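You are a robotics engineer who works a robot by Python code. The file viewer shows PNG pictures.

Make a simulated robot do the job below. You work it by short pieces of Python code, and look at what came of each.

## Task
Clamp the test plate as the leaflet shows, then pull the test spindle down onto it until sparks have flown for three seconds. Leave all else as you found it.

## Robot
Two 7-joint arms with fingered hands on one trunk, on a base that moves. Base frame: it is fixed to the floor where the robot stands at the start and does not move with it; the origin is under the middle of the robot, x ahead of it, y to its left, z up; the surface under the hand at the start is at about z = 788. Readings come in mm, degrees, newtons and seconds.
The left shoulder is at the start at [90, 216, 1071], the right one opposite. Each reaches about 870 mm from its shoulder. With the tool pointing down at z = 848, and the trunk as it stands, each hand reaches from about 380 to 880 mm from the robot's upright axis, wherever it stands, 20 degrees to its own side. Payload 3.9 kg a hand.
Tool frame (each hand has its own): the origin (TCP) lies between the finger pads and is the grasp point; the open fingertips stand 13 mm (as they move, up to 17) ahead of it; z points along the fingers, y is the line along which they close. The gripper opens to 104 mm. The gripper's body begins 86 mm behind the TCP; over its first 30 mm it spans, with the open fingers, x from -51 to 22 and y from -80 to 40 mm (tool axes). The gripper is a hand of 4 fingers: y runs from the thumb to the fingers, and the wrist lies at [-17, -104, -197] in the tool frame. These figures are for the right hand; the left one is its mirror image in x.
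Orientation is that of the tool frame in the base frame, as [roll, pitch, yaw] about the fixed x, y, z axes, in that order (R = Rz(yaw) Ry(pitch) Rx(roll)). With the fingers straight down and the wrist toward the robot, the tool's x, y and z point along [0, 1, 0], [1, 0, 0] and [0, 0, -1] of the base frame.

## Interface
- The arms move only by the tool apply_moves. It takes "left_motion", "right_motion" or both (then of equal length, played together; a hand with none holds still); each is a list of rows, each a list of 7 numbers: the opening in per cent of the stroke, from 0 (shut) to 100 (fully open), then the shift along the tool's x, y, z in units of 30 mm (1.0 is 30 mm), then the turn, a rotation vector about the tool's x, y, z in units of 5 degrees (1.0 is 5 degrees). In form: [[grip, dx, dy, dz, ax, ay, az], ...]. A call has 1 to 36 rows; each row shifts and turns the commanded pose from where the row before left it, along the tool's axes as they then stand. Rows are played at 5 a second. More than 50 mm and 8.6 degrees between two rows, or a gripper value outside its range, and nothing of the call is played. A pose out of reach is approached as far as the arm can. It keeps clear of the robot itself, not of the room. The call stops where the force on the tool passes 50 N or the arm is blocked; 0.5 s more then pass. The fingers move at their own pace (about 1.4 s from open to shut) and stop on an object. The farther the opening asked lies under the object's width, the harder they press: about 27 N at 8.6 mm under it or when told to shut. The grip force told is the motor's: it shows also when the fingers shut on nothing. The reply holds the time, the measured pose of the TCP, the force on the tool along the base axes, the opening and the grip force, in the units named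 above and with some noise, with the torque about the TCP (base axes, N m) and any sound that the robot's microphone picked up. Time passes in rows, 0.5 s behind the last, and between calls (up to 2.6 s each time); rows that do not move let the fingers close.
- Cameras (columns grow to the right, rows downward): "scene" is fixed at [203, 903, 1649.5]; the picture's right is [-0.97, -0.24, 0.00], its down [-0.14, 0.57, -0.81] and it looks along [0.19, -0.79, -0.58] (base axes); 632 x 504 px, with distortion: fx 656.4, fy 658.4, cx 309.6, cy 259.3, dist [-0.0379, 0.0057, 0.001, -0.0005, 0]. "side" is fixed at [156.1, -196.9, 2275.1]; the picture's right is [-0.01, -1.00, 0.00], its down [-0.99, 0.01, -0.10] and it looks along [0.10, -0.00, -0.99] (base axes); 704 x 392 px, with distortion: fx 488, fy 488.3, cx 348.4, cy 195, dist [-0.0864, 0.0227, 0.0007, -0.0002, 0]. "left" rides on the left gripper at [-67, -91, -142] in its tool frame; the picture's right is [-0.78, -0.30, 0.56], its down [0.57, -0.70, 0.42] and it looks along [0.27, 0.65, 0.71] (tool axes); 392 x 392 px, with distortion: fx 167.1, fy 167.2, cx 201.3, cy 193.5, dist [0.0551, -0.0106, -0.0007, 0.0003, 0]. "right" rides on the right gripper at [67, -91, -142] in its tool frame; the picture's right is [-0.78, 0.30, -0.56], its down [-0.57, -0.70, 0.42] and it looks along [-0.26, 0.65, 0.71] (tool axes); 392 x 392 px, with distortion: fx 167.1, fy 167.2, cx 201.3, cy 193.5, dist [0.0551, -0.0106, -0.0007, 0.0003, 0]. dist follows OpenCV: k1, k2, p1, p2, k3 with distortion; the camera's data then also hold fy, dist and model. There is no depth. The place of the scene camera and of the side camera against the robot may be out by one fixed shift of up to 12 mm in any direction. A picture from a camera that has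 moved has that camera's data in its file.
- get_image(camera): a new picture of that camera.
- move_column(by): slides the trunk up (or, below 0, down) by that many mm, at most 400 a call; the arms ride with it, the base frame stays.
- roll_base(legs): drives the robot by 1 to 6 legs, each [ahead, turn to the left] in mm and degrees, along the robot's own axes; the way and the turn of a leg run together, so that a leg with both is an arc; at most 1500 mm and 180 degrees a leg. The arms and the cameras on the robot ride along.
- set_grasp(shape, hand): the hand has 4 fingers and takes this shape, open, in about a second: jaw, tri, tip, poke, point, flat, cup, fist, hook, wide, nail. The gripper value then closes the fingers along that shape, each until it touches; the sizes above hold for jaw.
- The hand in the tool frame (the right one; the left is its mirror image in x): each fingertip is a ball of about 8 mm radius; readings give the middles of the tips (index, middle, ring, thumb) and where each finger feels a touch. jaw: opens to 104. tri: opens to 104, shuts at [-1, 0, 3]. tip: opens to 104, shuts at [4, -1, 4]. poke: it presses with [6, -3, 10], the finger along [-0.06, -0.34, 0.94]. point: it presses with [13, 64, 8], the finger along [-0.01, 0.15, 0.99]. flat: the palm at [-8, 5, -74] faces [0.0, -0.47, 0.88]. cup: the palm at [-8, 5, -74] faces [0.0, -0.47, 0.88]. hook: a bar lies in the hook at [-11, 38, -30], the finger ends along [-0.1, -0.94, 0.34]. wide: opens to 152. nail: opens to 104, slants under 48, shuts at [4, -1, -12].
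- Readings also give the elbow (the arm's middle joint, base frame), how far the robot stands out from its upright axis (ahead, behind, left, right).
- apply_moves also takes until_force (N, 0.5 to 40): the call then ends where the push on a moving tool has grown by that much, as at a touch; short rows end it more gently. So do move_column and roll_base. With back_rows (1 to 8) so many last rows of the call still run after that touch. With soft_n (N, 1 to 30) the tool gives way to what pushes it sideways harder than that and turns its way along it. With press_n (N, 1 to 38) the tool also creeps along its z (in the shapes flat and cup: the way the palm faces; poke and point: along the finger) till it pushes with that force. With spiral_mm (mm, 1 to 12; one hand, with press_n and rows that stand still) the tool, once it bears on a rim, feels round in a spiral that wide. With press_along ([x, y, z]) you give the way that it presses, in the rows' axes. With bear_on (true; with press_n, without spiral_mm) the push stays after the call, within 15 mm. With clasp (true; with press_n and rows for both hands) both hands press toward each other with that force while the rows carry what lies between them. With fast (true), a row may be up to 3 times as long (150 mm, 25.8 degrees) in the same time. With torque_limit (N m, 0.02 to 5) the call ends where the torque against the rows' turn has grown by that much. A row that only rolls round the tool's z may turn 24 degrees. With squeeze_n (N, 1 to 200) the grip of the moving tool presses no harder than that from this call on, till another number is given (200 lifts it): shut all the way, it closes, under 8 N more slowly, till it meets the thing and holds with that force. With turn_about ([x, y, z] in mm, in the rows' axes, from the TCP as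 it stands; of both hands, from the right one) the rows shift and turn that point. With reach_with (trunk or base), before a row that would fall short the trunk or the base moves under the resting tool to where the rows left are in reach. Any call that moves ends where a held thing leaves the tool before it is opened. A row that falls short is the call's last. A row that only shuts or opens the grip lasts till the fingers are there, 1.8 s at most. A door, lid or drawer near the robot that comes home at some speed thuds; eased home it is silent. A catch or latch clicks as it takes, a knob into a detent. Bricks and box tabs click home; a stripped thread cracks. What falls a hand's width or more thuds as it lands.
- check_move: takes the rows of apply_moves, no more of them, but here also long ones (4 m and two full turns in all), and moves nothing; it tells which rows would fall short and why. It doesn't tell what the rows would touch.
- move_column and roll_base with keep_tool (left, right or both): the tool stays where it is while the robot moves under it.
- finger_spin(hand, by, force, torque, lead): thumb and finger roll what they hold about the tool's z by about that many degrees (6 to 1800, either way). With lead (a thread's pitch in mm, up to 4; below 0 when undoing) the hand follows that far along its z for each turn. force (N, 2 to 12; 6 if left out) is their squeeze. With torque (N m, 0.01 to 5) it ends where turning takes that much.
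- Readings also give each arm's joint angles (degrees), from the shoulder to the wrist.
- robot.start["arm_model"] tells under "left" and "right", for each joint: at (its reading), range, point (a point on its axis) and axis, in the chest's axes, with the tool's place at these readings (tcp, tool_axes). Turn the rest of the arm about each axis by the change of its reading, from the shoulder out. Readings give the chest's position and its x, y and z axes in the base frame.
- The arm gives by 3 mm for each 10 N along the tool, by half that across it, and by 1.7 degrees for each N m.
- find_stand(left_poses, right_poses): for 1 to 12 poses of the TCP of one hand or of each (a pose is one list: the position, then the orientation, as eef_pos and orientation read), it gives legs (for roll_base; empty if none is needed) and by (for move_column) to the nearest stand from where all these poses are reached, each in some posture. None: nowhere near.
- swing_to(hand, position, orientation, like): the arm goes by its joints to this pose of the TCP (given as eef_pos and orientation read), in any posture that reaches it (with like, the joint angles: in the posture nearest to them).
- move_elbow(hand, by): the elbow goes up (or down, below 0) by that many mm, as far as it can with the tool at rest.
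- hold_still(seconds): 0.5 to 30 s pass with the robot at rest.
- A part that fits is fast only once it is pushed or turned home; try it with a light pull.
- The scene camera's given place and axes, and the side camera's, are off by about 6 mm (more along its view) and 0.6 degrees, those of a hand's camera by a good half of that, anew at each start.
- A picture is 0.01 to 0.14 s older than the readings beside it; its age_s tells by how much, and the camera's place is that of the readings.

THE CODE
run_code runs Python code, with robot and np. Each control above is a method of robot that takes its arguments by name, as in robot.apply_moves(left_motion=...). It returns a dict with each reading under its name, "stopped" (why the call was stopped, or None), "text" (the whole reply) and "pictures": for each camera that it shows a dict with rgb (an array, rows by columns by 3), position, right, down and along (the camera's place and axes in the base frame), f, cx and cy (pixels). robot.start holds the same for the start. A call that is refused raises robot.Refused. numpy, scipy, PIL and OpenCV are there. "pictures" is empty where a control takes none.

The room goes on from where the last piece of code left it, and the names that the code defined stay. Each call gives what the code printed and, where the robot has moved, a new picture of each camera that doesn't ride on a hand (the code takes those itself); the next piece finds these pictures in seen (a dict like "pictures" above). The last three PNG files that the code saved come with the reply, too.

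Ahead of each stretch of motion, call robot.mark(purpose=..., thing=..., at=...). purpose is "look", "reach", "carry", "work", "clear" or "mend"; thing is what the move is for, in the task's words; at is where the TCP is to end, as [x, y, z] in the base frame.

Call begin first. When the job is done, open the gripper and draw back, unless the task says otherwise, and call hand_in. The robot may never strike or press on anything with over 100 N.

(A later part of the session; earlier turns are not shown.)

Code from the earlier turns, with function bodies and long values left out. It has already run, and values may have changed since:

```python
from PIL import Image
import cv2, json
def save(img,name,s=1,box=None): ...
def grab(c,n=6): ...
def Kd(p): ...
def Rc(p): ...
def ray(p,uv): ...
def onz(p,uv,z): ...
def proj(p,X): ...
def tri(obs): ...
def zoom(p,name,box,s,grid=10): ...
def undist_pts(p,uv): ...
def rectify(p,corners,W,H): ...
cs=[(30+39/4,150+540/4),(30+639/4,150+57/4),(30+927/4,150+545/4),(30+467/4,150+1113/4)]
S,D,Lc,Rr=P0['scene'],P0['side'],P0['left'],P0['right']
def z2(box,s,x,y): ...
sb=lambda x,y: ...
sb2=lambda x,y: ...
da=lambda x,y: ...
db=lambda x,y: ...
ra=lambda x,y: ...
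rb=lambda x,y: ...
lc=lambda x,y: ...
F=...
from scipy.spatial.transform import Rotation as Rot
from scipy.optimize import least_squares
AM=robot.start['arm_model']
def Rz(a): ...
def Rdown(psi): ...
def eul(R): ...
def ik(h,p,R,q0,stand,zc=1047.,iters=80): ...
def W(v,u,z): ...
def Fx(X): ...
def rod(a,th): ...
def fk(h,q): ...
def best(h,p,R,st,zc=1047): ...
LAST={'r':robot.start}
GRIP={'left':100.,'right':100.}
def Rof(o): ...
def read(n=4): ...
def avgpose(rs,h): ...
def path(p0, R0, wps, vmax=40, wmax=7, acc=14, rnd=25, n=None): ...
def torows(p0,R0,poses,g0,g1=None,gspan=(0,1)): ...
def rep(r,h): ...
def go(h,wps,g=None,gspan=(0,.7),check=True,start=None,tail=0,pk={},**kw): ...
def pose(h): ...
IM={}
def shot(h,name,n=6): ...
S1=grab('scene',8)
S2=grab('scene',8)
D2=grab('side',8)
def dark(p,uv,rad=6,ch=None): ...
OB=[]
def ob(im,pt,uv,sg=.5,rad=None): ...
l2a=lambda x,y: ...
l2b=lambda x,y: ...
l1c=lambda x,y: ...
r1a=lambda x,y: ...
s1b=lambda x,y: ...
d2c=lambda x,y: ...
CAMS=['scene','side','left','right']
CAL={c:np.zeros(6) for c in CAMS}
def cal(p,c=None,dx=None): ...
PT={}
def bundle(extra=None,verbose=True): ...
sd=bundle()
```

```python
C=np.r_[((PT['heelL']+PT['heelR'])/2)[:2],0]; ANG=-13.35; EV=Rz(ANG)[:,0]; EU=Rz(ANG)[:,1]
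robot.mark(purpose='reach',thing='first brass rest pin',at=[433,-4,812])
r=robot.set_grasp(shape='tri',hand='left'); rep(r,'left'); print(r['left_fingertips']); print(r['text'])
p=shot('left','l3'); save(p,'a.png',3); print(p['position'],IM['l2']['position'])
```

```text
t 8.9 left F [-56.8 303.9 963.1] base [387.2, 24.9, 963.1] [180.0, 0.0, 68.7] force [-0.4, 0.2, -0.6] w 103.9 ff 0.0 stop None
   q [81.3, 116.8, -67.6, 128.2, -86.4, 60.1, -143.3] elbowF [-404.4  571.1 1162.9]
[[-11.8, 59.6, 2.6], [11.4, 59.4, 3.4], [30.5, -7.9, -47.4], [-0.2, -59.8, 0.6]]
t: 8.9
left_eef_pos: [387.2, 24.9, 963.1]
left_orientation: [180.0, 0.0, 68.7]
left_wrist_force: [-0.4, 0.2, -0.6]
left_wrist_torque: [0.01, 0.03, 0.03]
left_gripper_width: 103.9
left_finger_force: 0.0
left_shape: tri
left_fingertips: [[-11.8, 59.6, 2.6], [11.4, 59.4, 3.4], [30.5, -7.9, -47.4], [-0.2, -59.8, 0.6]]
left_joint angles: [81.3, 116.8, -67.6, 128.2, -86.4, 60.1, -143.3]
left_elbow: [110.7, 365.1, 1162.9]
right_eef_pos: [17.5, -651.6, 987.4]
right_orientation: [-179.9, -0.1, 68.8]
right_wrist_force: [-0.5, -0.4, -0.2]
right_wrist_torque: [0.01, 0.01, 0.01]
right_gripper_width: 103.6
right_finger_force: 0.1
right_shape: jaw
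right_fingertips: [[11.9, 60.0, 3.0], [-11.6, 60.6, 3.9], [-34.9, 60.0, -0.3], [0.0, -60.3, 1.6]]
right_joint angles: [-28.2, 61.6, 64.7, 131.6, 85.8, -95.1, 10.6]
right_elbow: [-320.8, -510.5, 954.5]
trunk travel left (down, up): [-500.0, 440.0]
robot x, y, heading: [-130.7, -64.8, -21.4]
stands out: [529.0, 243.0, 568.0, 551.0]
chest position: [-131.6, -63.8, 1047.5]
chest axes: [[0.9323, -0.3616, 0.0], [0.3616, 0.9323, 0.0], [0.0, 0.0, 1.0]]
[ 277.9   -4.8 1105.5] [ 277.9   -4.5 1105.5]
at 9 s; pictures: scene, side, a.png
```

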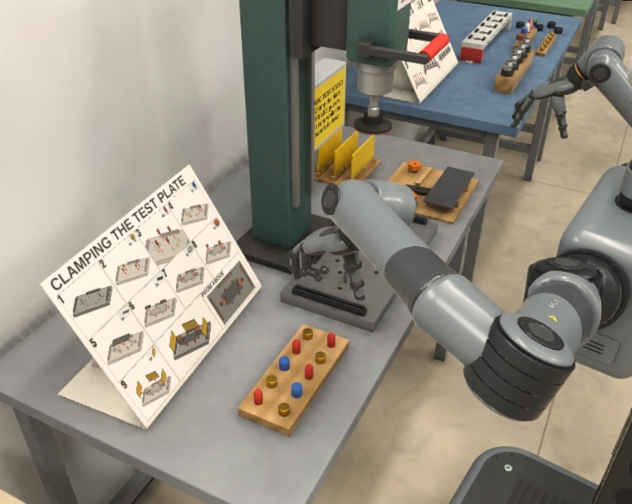

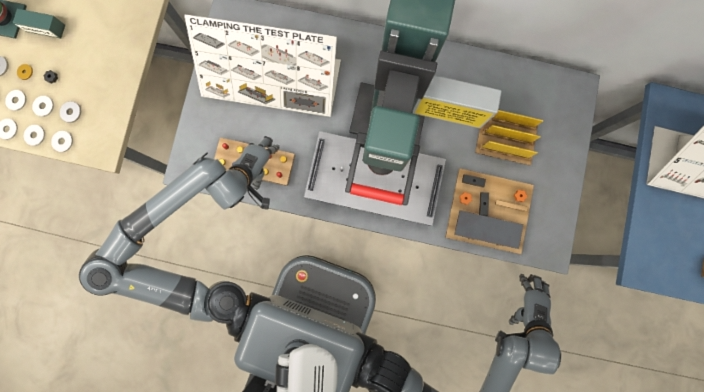

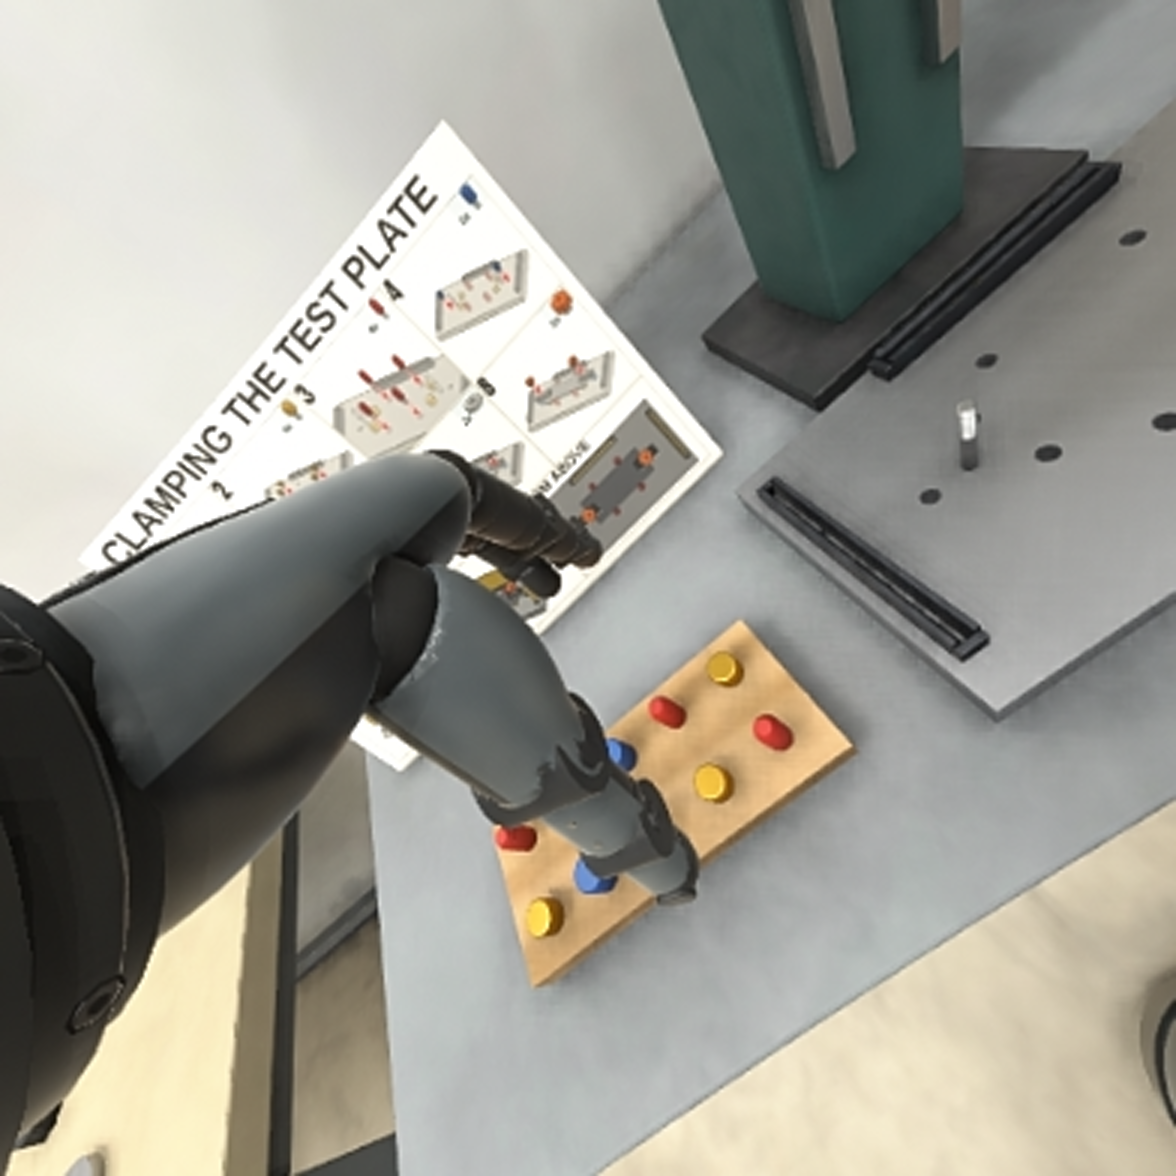

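```python
# tool pose from the hand camera's data (less noisy than the readings)
OFF={'left':np.array([-67,-91,-142.]),'right':np.array([67,-91,-142.])}
MNT={}
def fitmount():
    for h in OFF:
        ps=[p for p in IM.values() if p['h']==h]
        MNT[h]=Rot.from_matrix([Rc(p)@p['tool'][1] for p in ps]).mean().as_matrix()
        o=np.array([p['tool'][1].T@(p['position']-p['tool'][0]) for p in ps]); print(h,len(ps),o.mean(0),o.std(0))
fitmount()
def tool_of(p):
    R=Rc(p).T@MNT[p['h']]; return np.array(p['position'])-R@OFF[p['h']],R
def cpose(h):
    p=robot.get_image(camera=h)['pictures'][h]; p['h']=h; return tool_of(p)
def RD(ps): return Rdown(ANG+ps)
def mv(h,wps,**kw):
    r=go(h,wps,start=cpose(h),**kw); p,R=cpose(h)
    print('   cam-TCP F',Fx(p),'err',Fx(p)-Fx(wps[-1][0]),'ang',np.degrees(Rot.from_matrix(R@wps[-1][1].T).as_rotvec()).round(2))
    return r
def at(X,z): return np.array([X[0],X[1],z],float)
R=RD(35); tgt=at(PT['g_b5'],838)-R@[1,0,0]
r=mv('left',[(tgt+[0,0,35],R),(tgt,R)],g=29)
print(r['left_fingertips'])
p=shot('left','l4'); save(p,'a.png',3); zoom(p,'b.png',(170,170,300,300),8)
```

```text
left 4 [ -67.3  -91.6 -141.8] [0.6 0.7 1.1]
right 2 [  67.1  -90.8 -141.4] [0.9 1.  0.8]
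t 11.4 left F [ -5.6 288.1 838.3] base [433.4, -2.3, 838.3] [179.9, 0.1, 111.6] force [0.7, 0.4, 0.1] w 28.7 ff 0.0 stop None
   q [73.7, 85.6, -71.2, 120.5, -119.6, 86.2, -82.7] elbowF [-259.8  539.4 1112.2]
   extra {"left joints allow a turn about the tool's z of": [60.0, -280.0]}
   cam-TCP F [ -6.7 287.6 838.4] err [-1.7  1.6  0.4] ang [-0.1 -0.2 -0. ]
[[-8.4, 21.2, 3.9], [10.8, 21.2, 4.4], [30.1, -7.6, -54.8], [-0.6, -20.0, 2.0]]
at 11 s; pictures: scene, side, a.png, b.png
```

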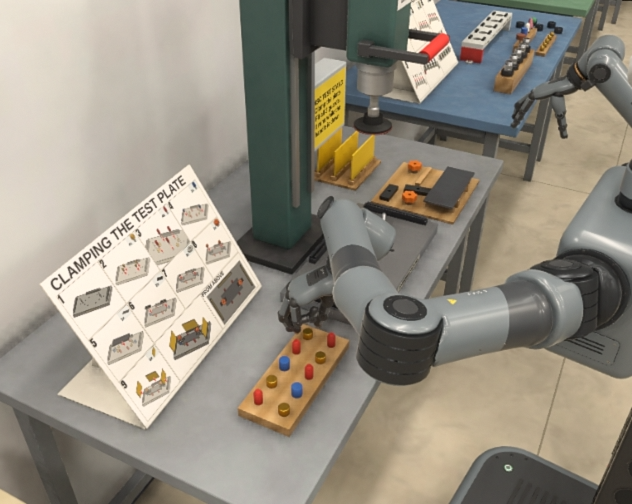

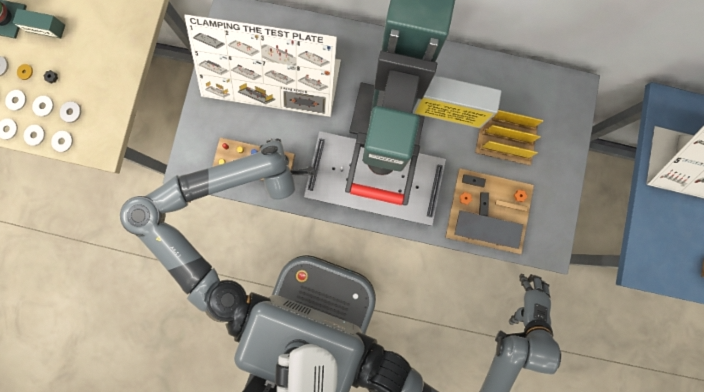

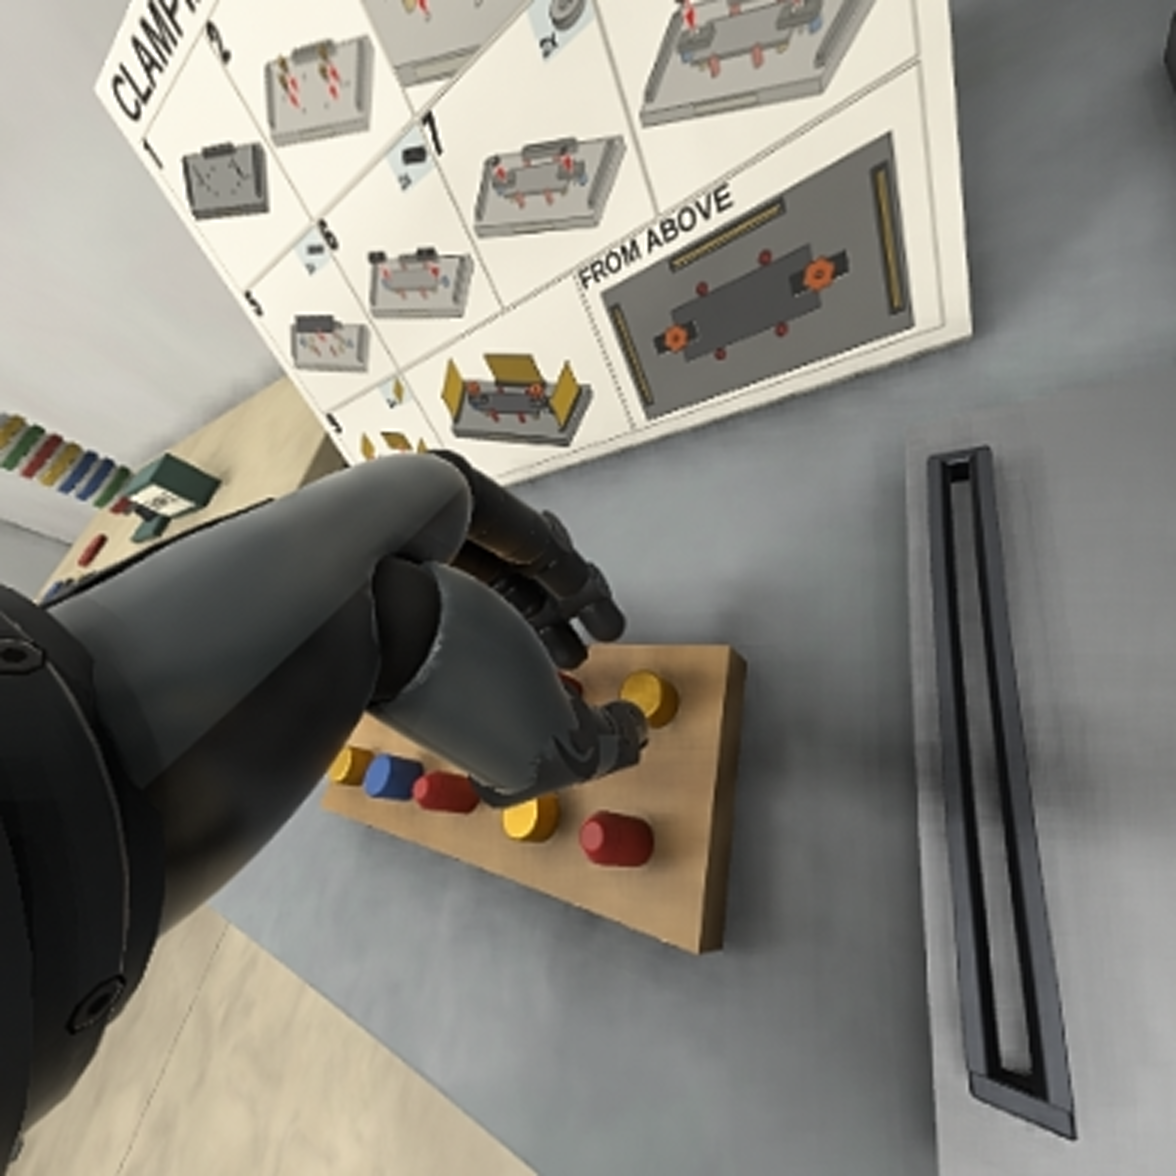

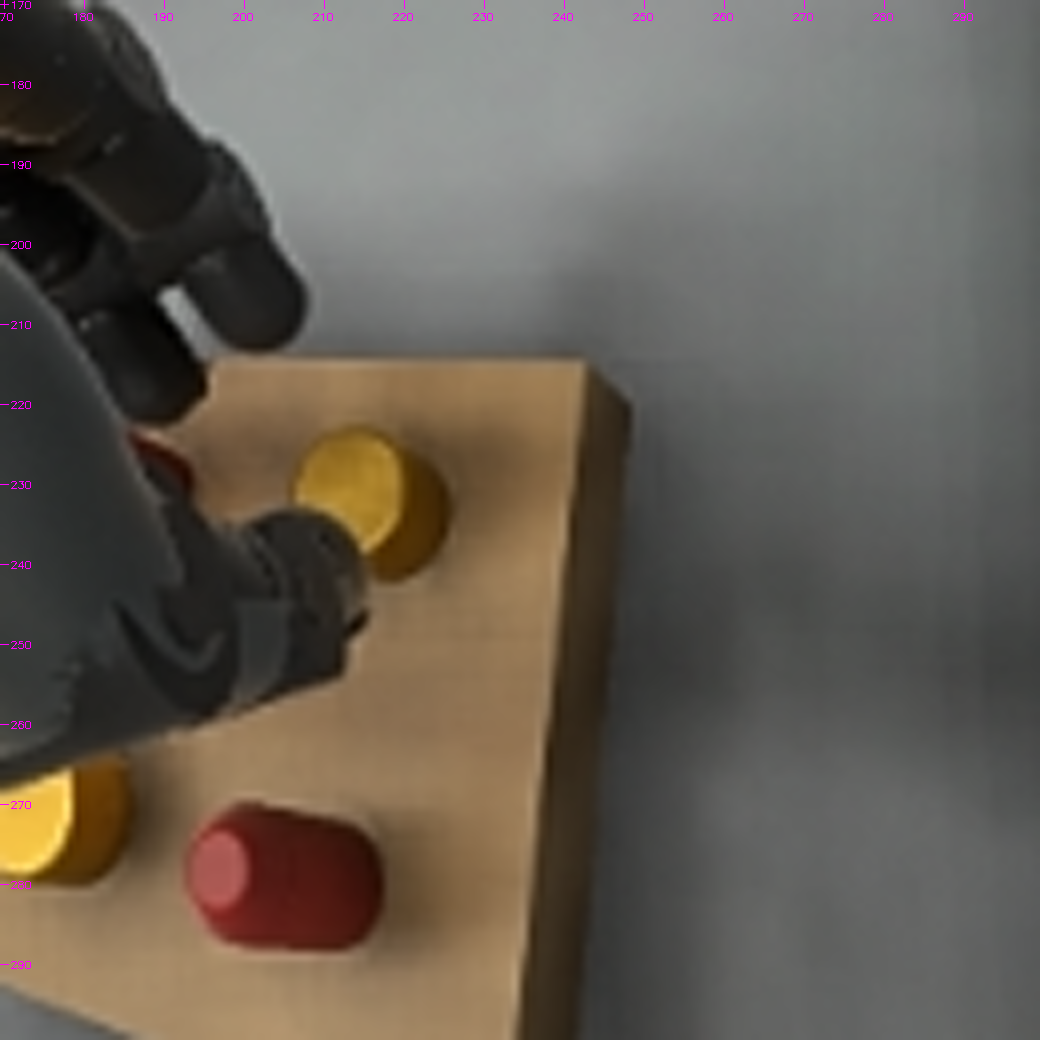

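```python
def circ(c,r,R=np.eye(3),n=48):
    t=np.linspace(0,2*np.pi,n); return np.array(c)+ (R@np.array([r*np.cos(t),r*np.sin(t),0*t])).T
def sph(p,c,r):
    v=np.array(c)-p['position']; v/=np.linalg.norm(v); a=np.cross(v,[0,0,1.]); a/=np.linalg.norm(a)
    return circ(c,r,np.c_[a,np.cross(v,a),v])
def overlay(p,name,box,s,curves,gamma=1.):
    q=cal(p); a=p['rgb'][box[1]:box[3],box[0]:box[2]]
    a=(255*(a/255.)**gamma).astype(np.uint8)
    a=cv2.resize(a,None,fx=s,fy=s,interpolation=cv2.INTER_CUBIC).copy()
    for cv_ in curves:
        uv=(proj(q,cv_)-box[:2]+.5)*s
        if np.abs(uv).max()<1e4: cv2.polylines(a,[np.int32(uv*8)],False,(0,255,0),1,cv2.LINE_AA,3)
    if name: Image.fromarray(a).save(name)
    return a
def tips(p):
    t,R=tool_of(p); return [t+R@np.array(f) for f in p['rd'][p['h']+'_fingertips']]
l4b=lambda x,y:z2((170,170),8,x,y); l4a=lambda x,y:z2((0,0),3,x,y)
p=IM['l4']
for k in ('g_b5','r_f5','rack_br','rack_fr','lfBR','lfTL'): print(k,proj(cal(p),PT[k]))
ob('l4','g_b5',l4b(349,491),.3); ob('l4','r_f5',l4b(218,869),.3); ob('l4','rack_br',l4b(587,360),.5); ob('l4','rack_fr',l4a(699,952),.7); ob('l4','lfBR',l4a(972,335),.7); ob('l4','lfTL',l4a(94,90),.8)
print([(o[1],o[2]) for o in OB[-6:]])
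sd=bundle(); print(Fx(PT['g_b5']),sd['g_b5'],Fx(PT['heelL']))
q=cal(p); ZR=PT['rack_br'][2]
overlay(p,'a.png',(170,170,260,300),9,[sph(q,t,8) for t in tips(p)]+[circ(PT['g_b5'],9),circ(at(PT['g_b5'],ZR),9),circ(at(PT['r_f5'],ZR),7.5),circ(PT['r_f5'],4)],.6)
```

```text
g_b5 [[212.7 230.3]]
r_f5 [[196.5 277.2]]
rack_br [[243.3 214. ]]
rack_fr [[232.6 316.5]]
lfBR [[323.6 110.6]]
lfTL [[31.4 29.5]]
[('g_b5', array([213.1, 230.9])), ('r_f5', array([196.8, 278.1])), ('rack_br', array([242.9, 214.5])), ('rack_fr', array([232.5, 316.8])), ('lfBR', array([323.5, 111.2])), ('lfTL', array([30.8, 29.5]))]
scene [ -0.29 -14.8   -0.73   0.56   0.03  -0.1 ] [2.5  3.58 2.66 0.13 0.11 0.13]
side [ 5.27  4.87 -0.52 -0.52  0.04 -0.11] [5.15 4.67 2.89 0.18 0.19 0.08]
left [ 0.67  1.18  2.47  0.06 -0.48  0.03] [1.48 1.21 1.82 0.13 0.13 0.08]
right [ 0.    0.76 -4.33  0.41  0.2   0.1 ] [1.6  1.35 2.14 0.12 0.16 0.08]
D rms 0.20 []
D2 rms 0.13 []
S rms 0.20 []
S1 rms 0.35 []
l0 rms 0.23 []
l1 rms 0.20 []
l2 rms 0.17 []
l4 rms 0.11 []
r0 rms 0.15 []
r1 rms 0.27 []
[ -5.5 286.1 812.8] [0.8 0.8 2.3] [ -0.1 129.7 803.7]
at 11 s; pictures: a.png
```

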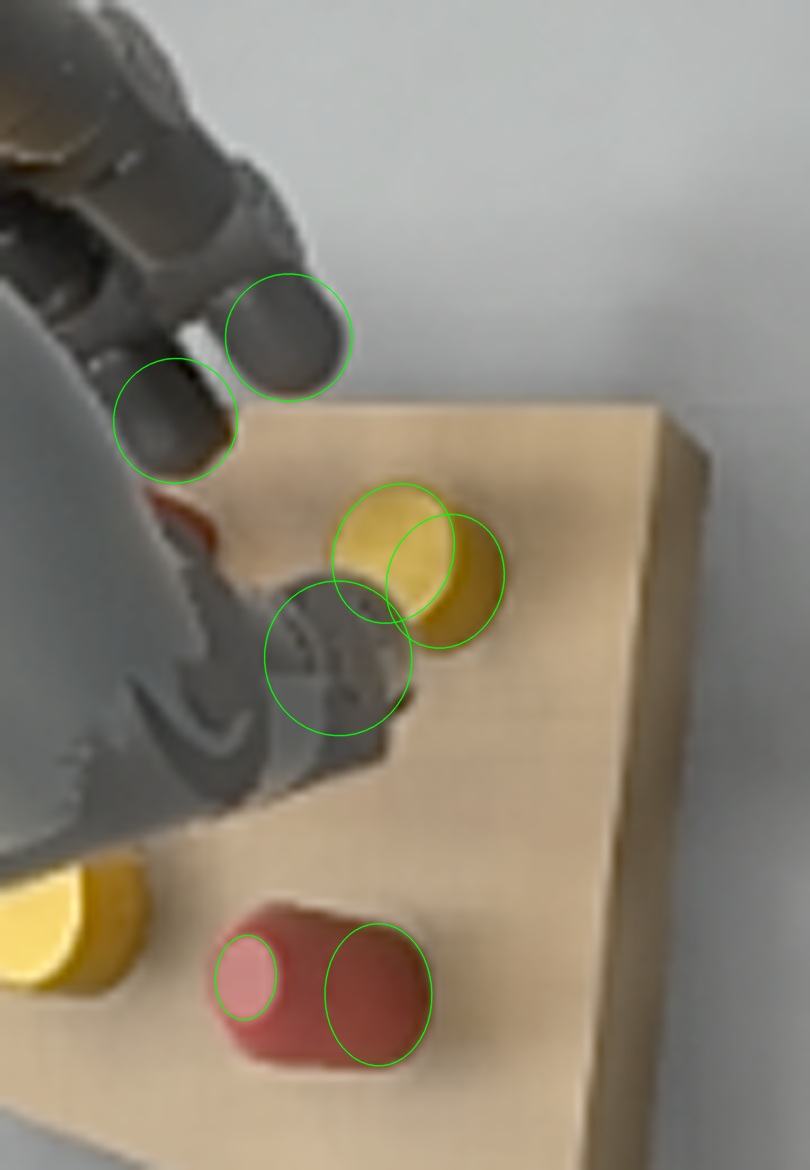

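```python
R=RD(35); tgt=at(PT['g_b5'],807)-R@[1.2,2,0]
p0,R0=cpose('left')
poses=[(at(tgt,826),R),(at(tgt,817),R)]+[(at(tgt,z),R) for z in (814,812,810,808,806)]
rows=torows(p0,R0,poses,29)+[[29,0,0,-1.0/30,0,0,0]]
r=robot.apply_moves(left_motion=rows,until_force=2,back_rows=1); rep(r,'left'); print(r['text'][:300]); print(Fx(cpose('left')[0]),Fx(tgt),r['left_fingertips'])
p=shot('left','l5'); q=cal(p)
overlay(p,'a.png',(160,170,260,300),8,[sph(q,t,7.3) for t in tips(p)]+[circ(PT['g_b5'],9),circ(at(PT['g_b5'],ZR),9),circ(at(PT['r_f5'],ZR),7.5),circ(PT['r_f5'],4)],.6)
```

```text
t 14.0 left F [ -5.7 283.2 813.4] base [432.2, -7.1, 813.4] [179.9, 0.1, 111.6] force [-0.5, 0.6, -0.3] w 30.7 ff 0.0 stop None
   q [73.0, 83.3, -74.2, 119.8, -122.5, 84.7, -80.1] elbowF [-248.6  530.6 1103.7]
   extra {"left joints allow a turn about the tool's z of": [60.0, -280.0], 'a touch in row 6; it went on from row 8': ''}
t: 14.0
left_eef_pos: [432.2, -7.1, 813.4]
left_orientation: [179.9, 0.1, 111.6]
left_wrist_force: [-0.5, 0.6, -0.3]
left_wrist_torque: [-0.06, 0.02, -0.01]
left_gripper_width: 30.7
left_finger_force: 0.0
left_shape: tri
left_fingertips: [[-9.4, 23.1, 3.5], [11.2, 22.1, 4.1], [29.8, -7.1, -53.3], [-
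[ -5.6 283.8 814. ] [ -6.5 283.9 807. ] [[-9.4, 23.1, 3.5], [11.2, 22.1, 4.1], [29.8, -7.1, -53.3], [-0.5, -23.9, 1.8]]
at 14 s; pictures: scene, side, a.png
```

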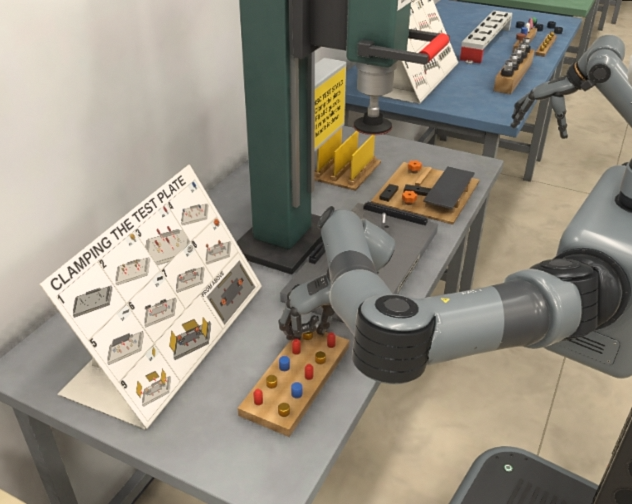

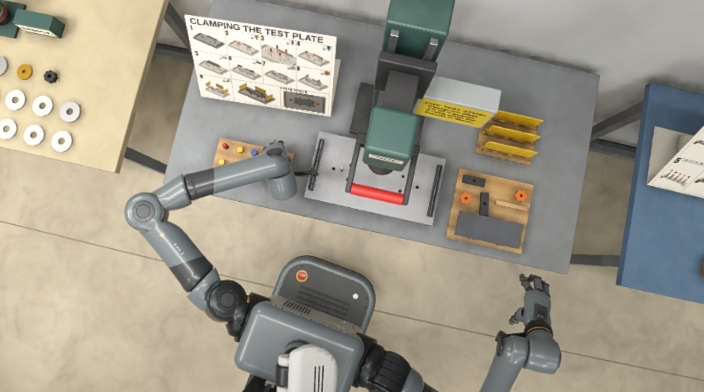

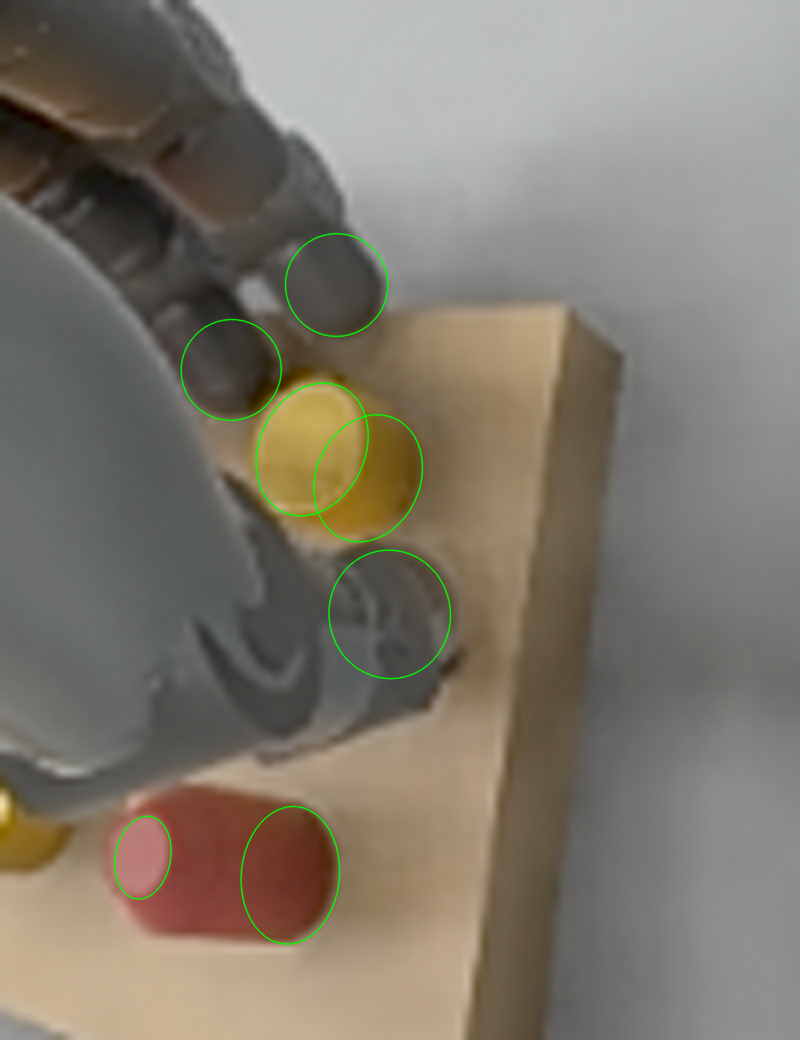

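```python
r=robot.apply_moves(left_motion=[[24,0,0,1.3/30,0,0,0],[0,0,0,0,0,0,0]],squeeze_n=15); GRIP['left']=0; rep(r,'left'); print(r['left_fingertips'],Fx(cpose('left')[0]))
p=shot('left','l6'); q=cal(p)
a=overlay(p,None,(160,180,240,270),8,[sph(q,t,7.3) for t in tips(p)]+[circ(PT['g_b5'],9),circ(at(PT['g_b5'],ZR),9)],.6)
Image.fromarray(a).save('a.png')
```

```text
t 15.1 left F [ -5.5 283.9 811.9] base [432.5, -6.4, 811.9] [179.9, 0.1, 111.6] force [0.8, -0.3, 2.1] w 18.2 ff 0.0 stop None
   q [72.9, 83.2, -74.3, 119.7, -122.6, 84.6, -80.0] elbowF [-248.6  530.6 1103.7]
   extra {'left_touch': [None, [8.5, 10.0, 8.8], None, [-2.5, -14.3, 6.0]], "left joints allow a turn about the tool's z of": [60.0, -280.0]}
[[-7.6, 17.4, 3.8], [10.8, 14.1, 3.6], [29.8, -7.1, -53.3], [-0.5, -18.1, 2.1]] [ -5.4 283.6 813. ]
at 15 s; pictures: scene, side, a.png
```

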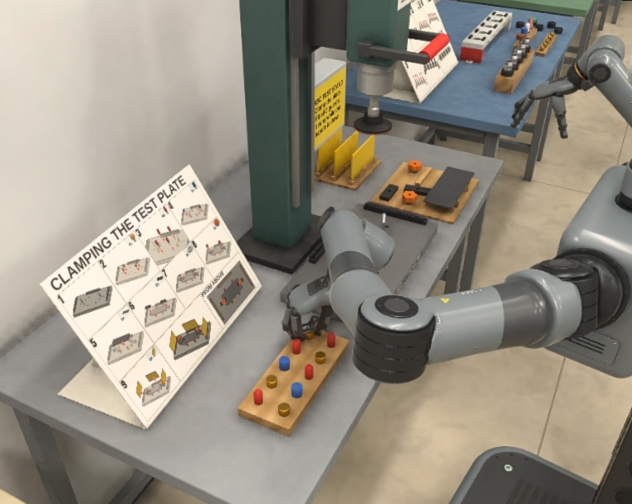

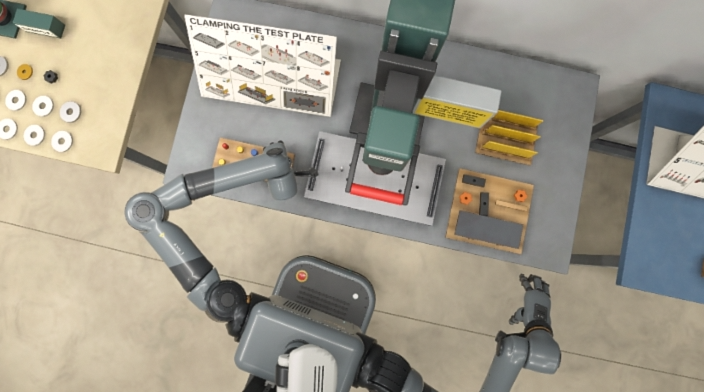

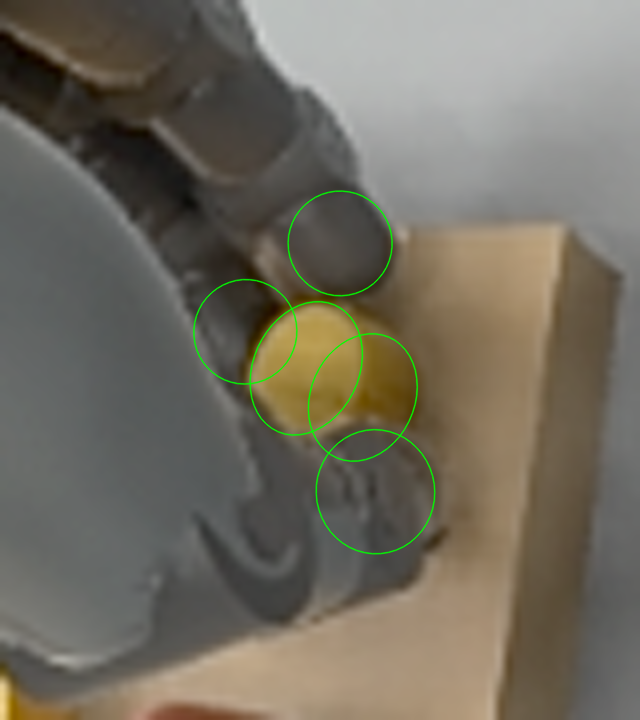

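```python
r=robot.hold_still(seconds=0.6); rep(r,'left'); print(r['left_fingertips'],Fx(cpose('left')[0]))
```

```text
t 15.7 left F [ -5.5 283.9 811.6] base [432.5, -6.4, 811.6] [179.9, 0.1, 111.6] force [1.4, -0.7, 0.1] w 14.8 ff 10.2 stop None
   q [72.9, 83.2, -74.3, 119.7, -122.7, 84.6, -80.0] elbowF [-248.6  530.6 1103.7]
   extra {'left_mean force': [0.88, 0.44, 0.95], 'left_touch': [[-4.4, 7.6, 3.8], [6.6, 7.8, 2.6], None, [-0.8, -11.2, 2.8]], 'right_mean force': [0.12, 0.01, 0.12]}
[[-7.7, 12.7, 3.9], [10.5, 11.5, 3.2], [30.0, -7.5, -56.8], [-0.5, -16.4, 2.2]] [ -5.3 283.6 812.7]
at 16 s; pictures: scene, side
```

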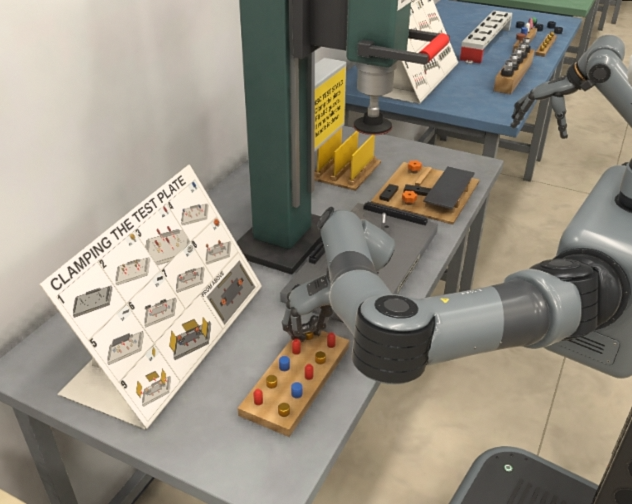

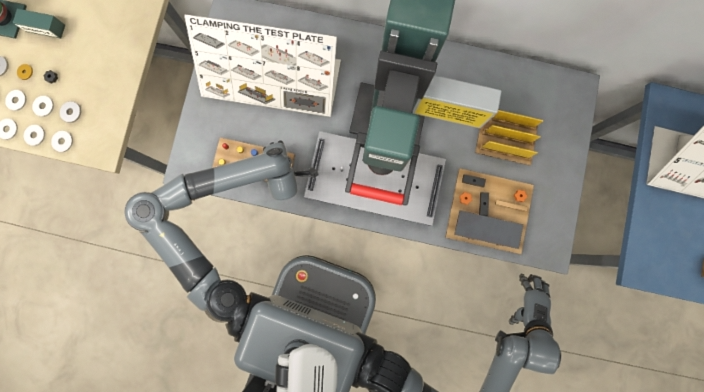

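```python
def chest(r): return np.array(r['chest position'],float),np.array(r['chest axes'],float)
print(chest(LAST['r']), LAST['r']['robot x, y, heading'])
def stand():
    x,y,hd=LAST['r']['robot x, y, heading']; c,A=chest(LAST['r']); return (c[0],c[1],np.degrees(np.arctan2(A[0][1],A[0][0]))),c[2]
def caps(h,q,st=None):
    (x,y,hd),zc=st or stand(); t,Rt,pts,axs=fk(h,q); Rb=Rz(hd); o=np.array([x,y,zc])
    pts=pts@Rb.T+o; axs=axs@Rb.T; t=Rb@t+o; Rt=Rb@Rt
    # forearm axis meets joint 6's axis
    s=np.linalg.lstsq(np.c_[axs[4],-axs[5]],pts[5]-pts[4],rcond=None)[0]; e=pts[4]+s[0]*axs[4]; d=(pts[5]-e)/np.linalg.norm(pts[5]-e)
    return [(pts[1],pts[3],52),(pts[3],pts[4],52),(pts[4],e,40),(e-d*8,pts[5]+d*15,42),(pts[5],pts[6]+(pts[6]-pts[5])*.5,40),(t+Rt@OFF[h],t+Rt@OFF[h],18)]
Sx=grab('scene',4); Sx['h']='scene'; Dx=grab('side',4); Dx['h']='side'
def capcurves(p,cs_):
    q=cal(p); return [sph(q,a+(b-a)*t,r_) for a,b,r_ in cs_ for t in (0,.5,1)]
cl=caps('left',LAST['r']['left_joint angles'])+caps('right',LAST['r']['right_joint angles'])
DISC=[circ(W(0,0,z),r_) for z,r_ in((1110,37),(1188,36),(1237,50))]
overlay(Sx,'a.png',(250,20,632,400),3,capcurves(Sx,cl)+DISC); overlay(Dx,'b.png',(110,100,600,392),3,capcurves(Dx,cl)+DISC)
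```

```text
(array([-131.8,  -63.6, 1048.4]), array([[ 0.9, -0.4, -0. ],
       [ 0.4,  0.9, -0. ],
       [ 0. ,  0. ,  1. ]])) [-130.7, -64.8, -21.4]
at 16 s; pictures: a.png, b.png
```

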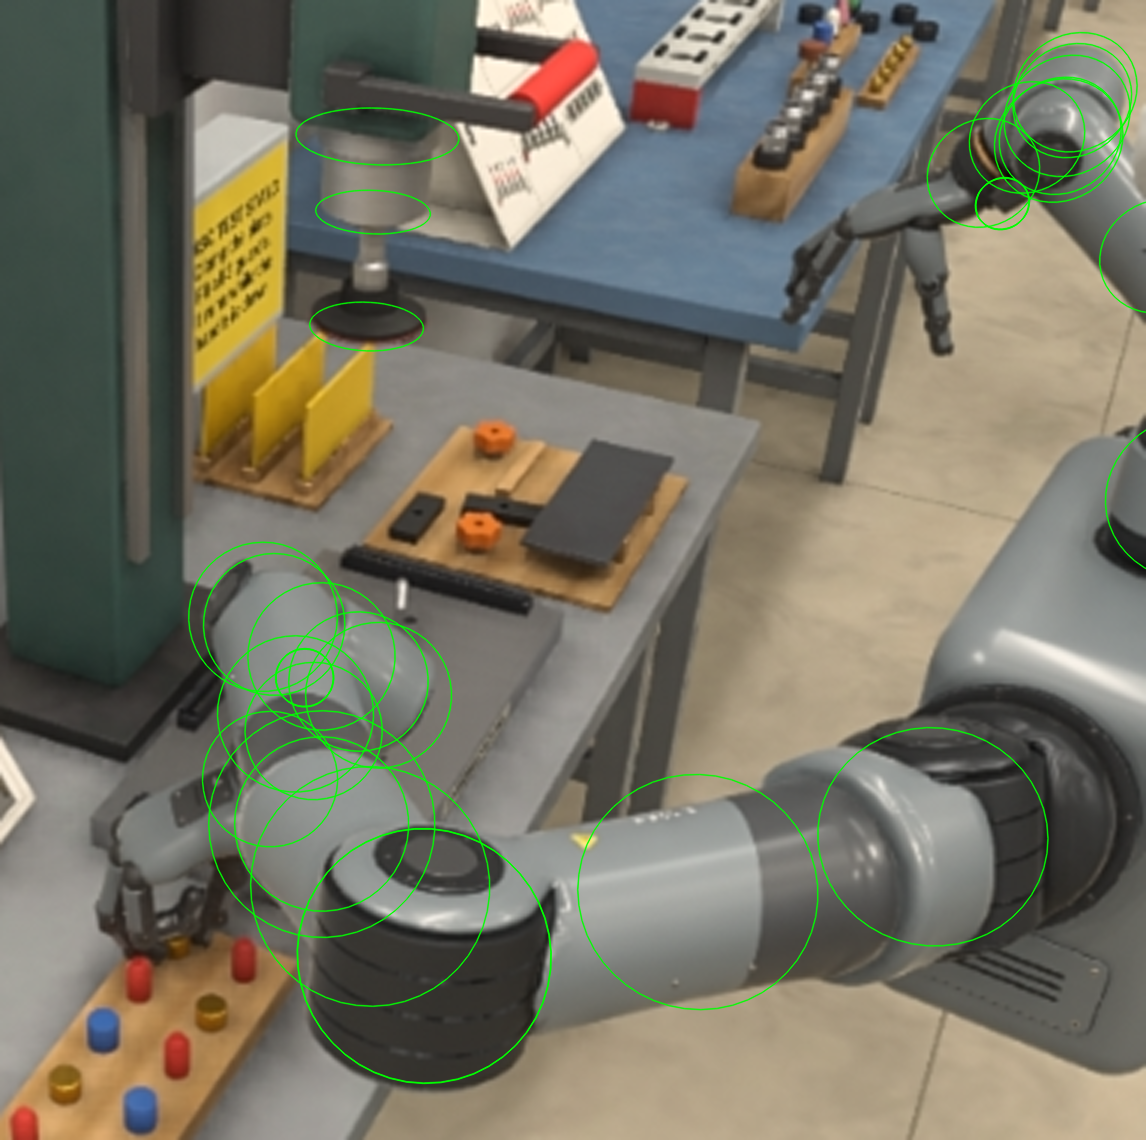

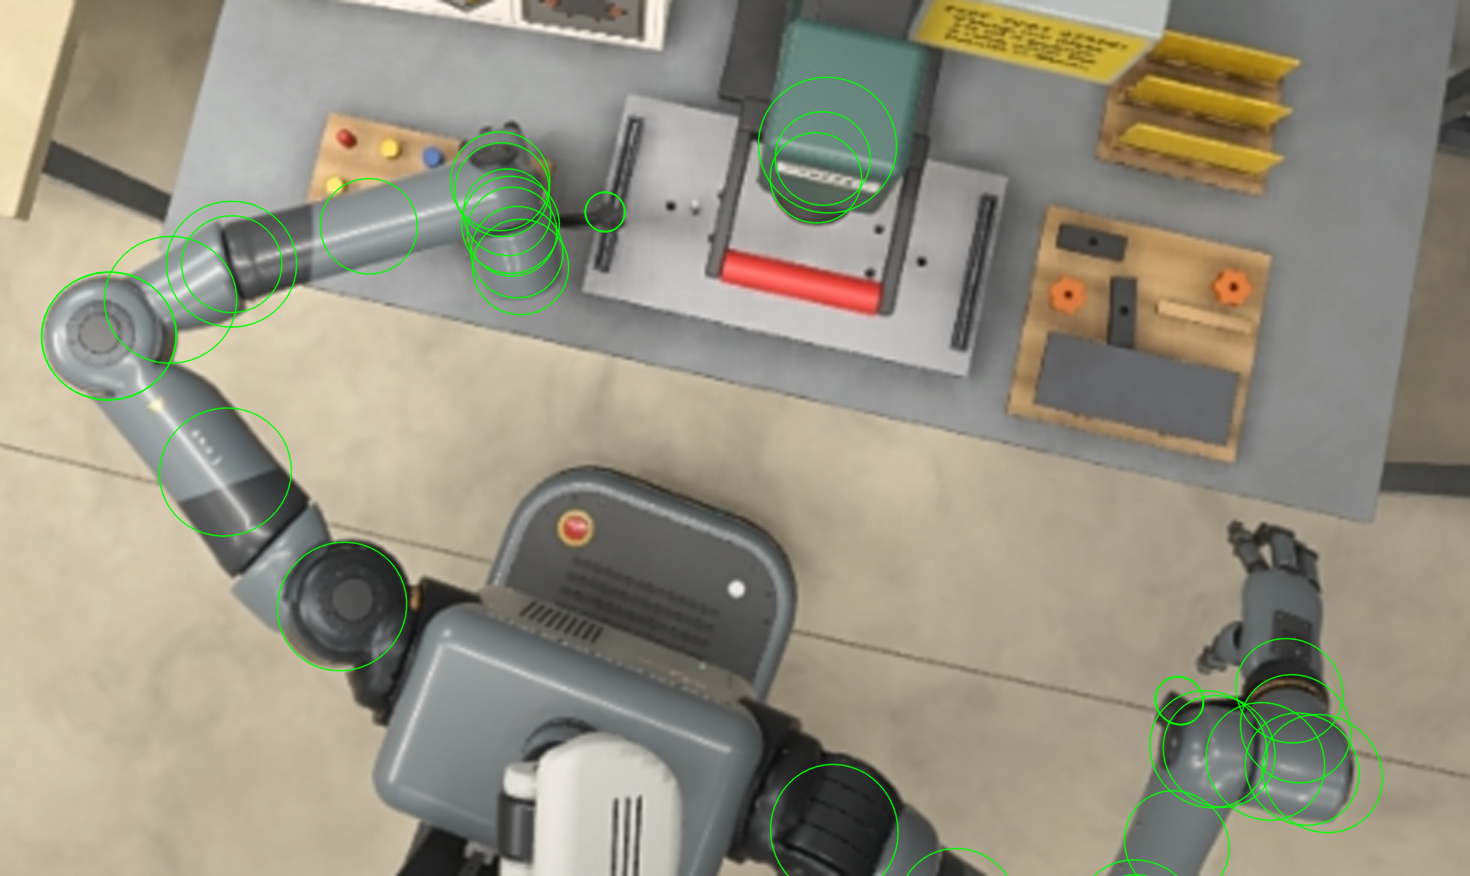

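```python
def dcyl(P,r_,z0,z1):
    dr=np.hypot(P[:,0],P[:,1])-r_; dz=np.maximum(z0-P[:,2],P[:,2]-z1); return np.hypot(np.maximum(dr,0),np.maximum(dz,0))+np.minimum(np.maximum(dr,dz),0)
def dbox(P,lo,hi):
    d=np.maximum(np.array(lo)-P,P-np.array(hi)); return np.linalg.norm(np.maximum(d,0),axis=1)+np.minimum(d.max(1),0)
def FxN(P): return np.c_[(P-C)@EV,(P-C)@EU,P[:,2]]
DZ=[0.]
def clearance(h,q,st=None):
    P=[];Rr_=[]
    for a,b,r_ in caps(h,q,st):
        for t in np.linspace(0,1,8): P.append(a+(b-a)*t); Rr_.append(r_)
    P=FxN(np.array(P)); Rr_=np.array(Rr_); Q=P+[0,0,DZ[0]]
    o={'disc':dcyl(Q,38,1113,1240),'head':dbox(Q,(-62,-68,1237),(150,68,1500)),'handle':dbox(Q,(-125,-68,1271),(0,68,1303)),'col':dbox(P,(135,-58,780),(300,58,1700)),'sign':dbox(P,(160,-255,972),(240,-55,1140))}
    return min((round(float((v-Rr_).min())),k) for k,v in o.items())
def ikf(h,p,R,q0,st,iters=12):
    (x,y,hd),zc=st; Rb=Rz(hd); pc=Rb.T@(np.array(p)-[x,y,zc]); Rcn=Rb.T@R
    rg=np.array(AM[h]['range']); q=np.array(q0,float); mid=rg.mean(1); half=(rg[:,1]-rg[:,0])/2
    for it in range(iters):
        t,Rt,pts,axs=fk(h,q); e=np.r_[pc-t,200*Rot.from_matrix(Rcn@Rt.T).as_rotvec()]
        J=np.vstack([np.cross(axs,t-pts).T,200*axs.T]); Ji=J.T@np.linalg.inv(J@J.T+30*np.eye(6))
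        dq=np.degrees(Ji@e); xx=(q-mid)/half
        if it<2: dq+=(np.eye(7)-Ji@J)@(-3*xx**7)
        q=np.clip(q+dq,rg[:,0]+1,rg[:,1]-1)
    return q,np.linalg.norm(e)
def sim(h,wps,q0=None,start=None,pk={},st=None,verbose=True):
    st=st or stand(); q=np.array(q0 if q0 is not None else LAST['r'][h+'_joint angles'],float)
    p0,R0=start if start is not None else cpose(h); worst=(999,'');we=0
    for p,R in path(p0,R0,wps,**pk):
        q,e=ikf(h,p,R,q,st); c=clearance(h,q,st); we=max(we,e)
        if c<worst: worst=c; wp=Fx(p)
    if verbose: print('min clearance',worst,'at',wp,'end',c,'ikerr %.1f'%we,q)
    return q
p0,_=cpose('left')
for nm,(v,u) in dict(rRb=(23,-81.6),rRf=(-23,-81.6),rLb=(23,81.6),pRb=(46.6,-45.7),pLb=(46.6,45.7),pRf=(-46.6,-45.7),hR=(0,-130)).items():
  for ps in (-25,0,25):
    print(nm,ps,end=' '); sim('left',[(at(p0,870),RD(35)),(W(-45,130,885),RD(ps)),(W(min(v,-35),u+15,870),RD(ps)),(W(v,u,845),RD(ps))])
```

```text
rRb -25 min clearance (-18, 'disc') at [ -3.2 -74.8 856.3] end (-6, 'disc') ikerr 0.0 [  88.4   33.2  -75.5   82.7 -116.8   65.3 -123.1]
rRb 0 min clearance (-7, 'disc') at [ 16.3 -79.9 847.9] end (-7, 'disc') ikerr 0.0 [  92.3   26.   -77.    78.  -121.2   80.6  -98.3]
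rRb 25 min clearance (-7, 'disc') at [ 16.3 -79.9 847.9] end (-7, 'disc') ikerr 0.0 [  96.7   17.   -80.3   66.2 -117.4   92.8  -79.1]
rRf -25 min clearance (-14, 'disc') at [-32.9 -63.2 865.5] end (-4, 'disc') ikerr 0.0 [  89.    34.5  -75.7   91.8 -118.8   69.1 -115.5]
rRf 0 min clearance (7, 'disc') at [-36.8 -31.4 872.7] end (15, 'disc') ikerr 0.0 [  92.7   26.9  -76.9   86.6 -121.4   84.8  -91.6]
rRf 25 min clearance (6, 'disc') at [-38.7   7.  875.6] end (16, 'disc') ikerr 0.0 [  96.9   18.2  -79.8   75.3 -116.7   96.9  -72.3]
rLb -25 min clearance (89, 'disc') at [ 23.   81.6 845. ] end (89, 'disc') ikerr 0.0 [  79.8   63.4  -73.5  105.2 -112.6   59.4 -130.6]
rLb 0 min clearance (42, 'disc') at [ 23.   81.6 845. ] end (42, 'disc') ikerr 0.0 [  83.5   56.7  -74.6  104.9 -120.8   77.  -101.8]
rLb 25 min clearance (1, 'disc') at [ 23.   81.6 845. ] end (1, 'disc') ikerr 0.0 [  87.8   48.2  -77.5   98.2 -120.    92.6  -79.2]
pRb -25 min clearance (-18, 'disc') at [-12.7 -34.7 863.2] end (-4, 'disc') ikerr 0.0 [  86.5   38.7  -75.1   83.8 -115.2   63.  -127.6]
pRb 0 min clearance (-21, 'disc') at [ 18.7 -40.6 853.5] end (-12, 'disc') ikerr 0.0 [  90.2   32.   -76.6   80.4 -121.2   78.5 -101.5]
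pRb 25 min clearance (-15, 'disc') at [ 18.5 -40.5 853.6] end (-10, 'disc') ikerr 0.0 [  94.7   23.2  -79.9   69.9 -118.4   91.4  -81.5]
pLb -25 min clearance (55, 'disc') at [ 20.3  50.5 853.1] end (55, 'disc') ikerr 0.0 [  81.8   55.3  -74.1   96.4 -112.8   59.9 -131.6]
pLb 0 min clearance (8, 'disc') at [ 39.3  47.  847.2] end (9, 'disc') ikerr 0.0 [  85.5   48.9  -75.3   95.4 -120.9   76.7 -103.3]
pLb 25 min clearance (-20, 'disc') at [ 19.3  50.7 853.4] end (-12, 'disc') ikerr 0.0 [  89.9   40.6  -78.5   87.9 -119.8   91.3  -81.4]
pRf -25 min clearance (7, 'disc') at [-46.5 -25.6 866.4] end (10, 'disc') ikerr 0.0 [  87.5   41.6  -75.2  102.3 -119.5   70.6 -112.3]
pRf 0 min clearance (17, 'disc') at [-46.5 -26.6 865.9] end (27, 'disc') ikerr 0.0 [  91.2   33.6  -76.6   97.7 -121.5   87.   -88. ]
pRf 25 min clearance (12, 'disc') at [-45.8  45.  877.1] end (29, 'disc') ikerr 0.0 [  95.3   25.2  -79.4   87.5 -116.4   99.3  -67.8]
hR -25 min clearance (-11, 'disc') at [-37.5 -53.2 873.8] end (-1, 'disc') ikerr 0.0 [  91.1   24.8  -75.9   77.6 -117.8   67.2 -119.6]
hR 0 min clearance (6, 'disc') at [  -0. -130.  845.] end (6, 'disc') ikerr 0.0 [  94.8   17.1  -77.    71.2 -121.1   82.1  -96.3]
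hR 25 min clearance (6, 'disc') at [-40.4  17.2 878.1] end (15, 'disc') ikerr 0.0 [  99.4    7.5  -80.1   57.2 -116.5   93.5  -78.5]
at 16 s; pictures: none, as the robot has not moved
```

```python
t,R=cpose('left')
def tl(x): return t+R@np.array(x,float)
Sx=grab('scene',10); Sx['h']='scene'
ft=LAST['r']['left_fingertips']
cur=[sph(cal(Sx),tl(f),7.3) for f in ft]
for x in (33,):
    for z in (0,-20,-40,-60,-80): cur.append(np.array([tl((x,y,z)) for y in (-20,60)]))
    for y in (-20,0,20,40,60): cur.append(np.array([tl((x,y,z)) for z in (0,-80)]))
a=overlay(Sx,None,(270,270,350,350),9,cur,.6); b=overlay(Sx,None,(270,270,350,350),9,[],.6)
Image.fromarray(np.hstack([a,b])).save('a.png')
p=shot('left','l7'); q=cal(p)
cur=[]
for x in (-10,):
    for z in (0,-20,-40,-60,-80): cur.append(np.array([tl((x,y,z)) for y in np.linspace(0,60,7)]))
    for y in (0,20,40,60): cur.append(np.array([tl((x,y,z)) for z in np.linspace(0,-80,7)]))
for z in (0,-20,-40,-60): cur.append(np.array([tl((0,y,z)) for y in np.linspace(-60,-20,7)]))
for y in (-20,-40,-60): cur.append(np.array([tl((0,y,z)) for z in np.linspace(0,-60,7)]))
overlay(p,'b.png',(100,130,250,290),7,cur,.6)
```

```text
at 16 s; pictures: a.png, b.png
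```

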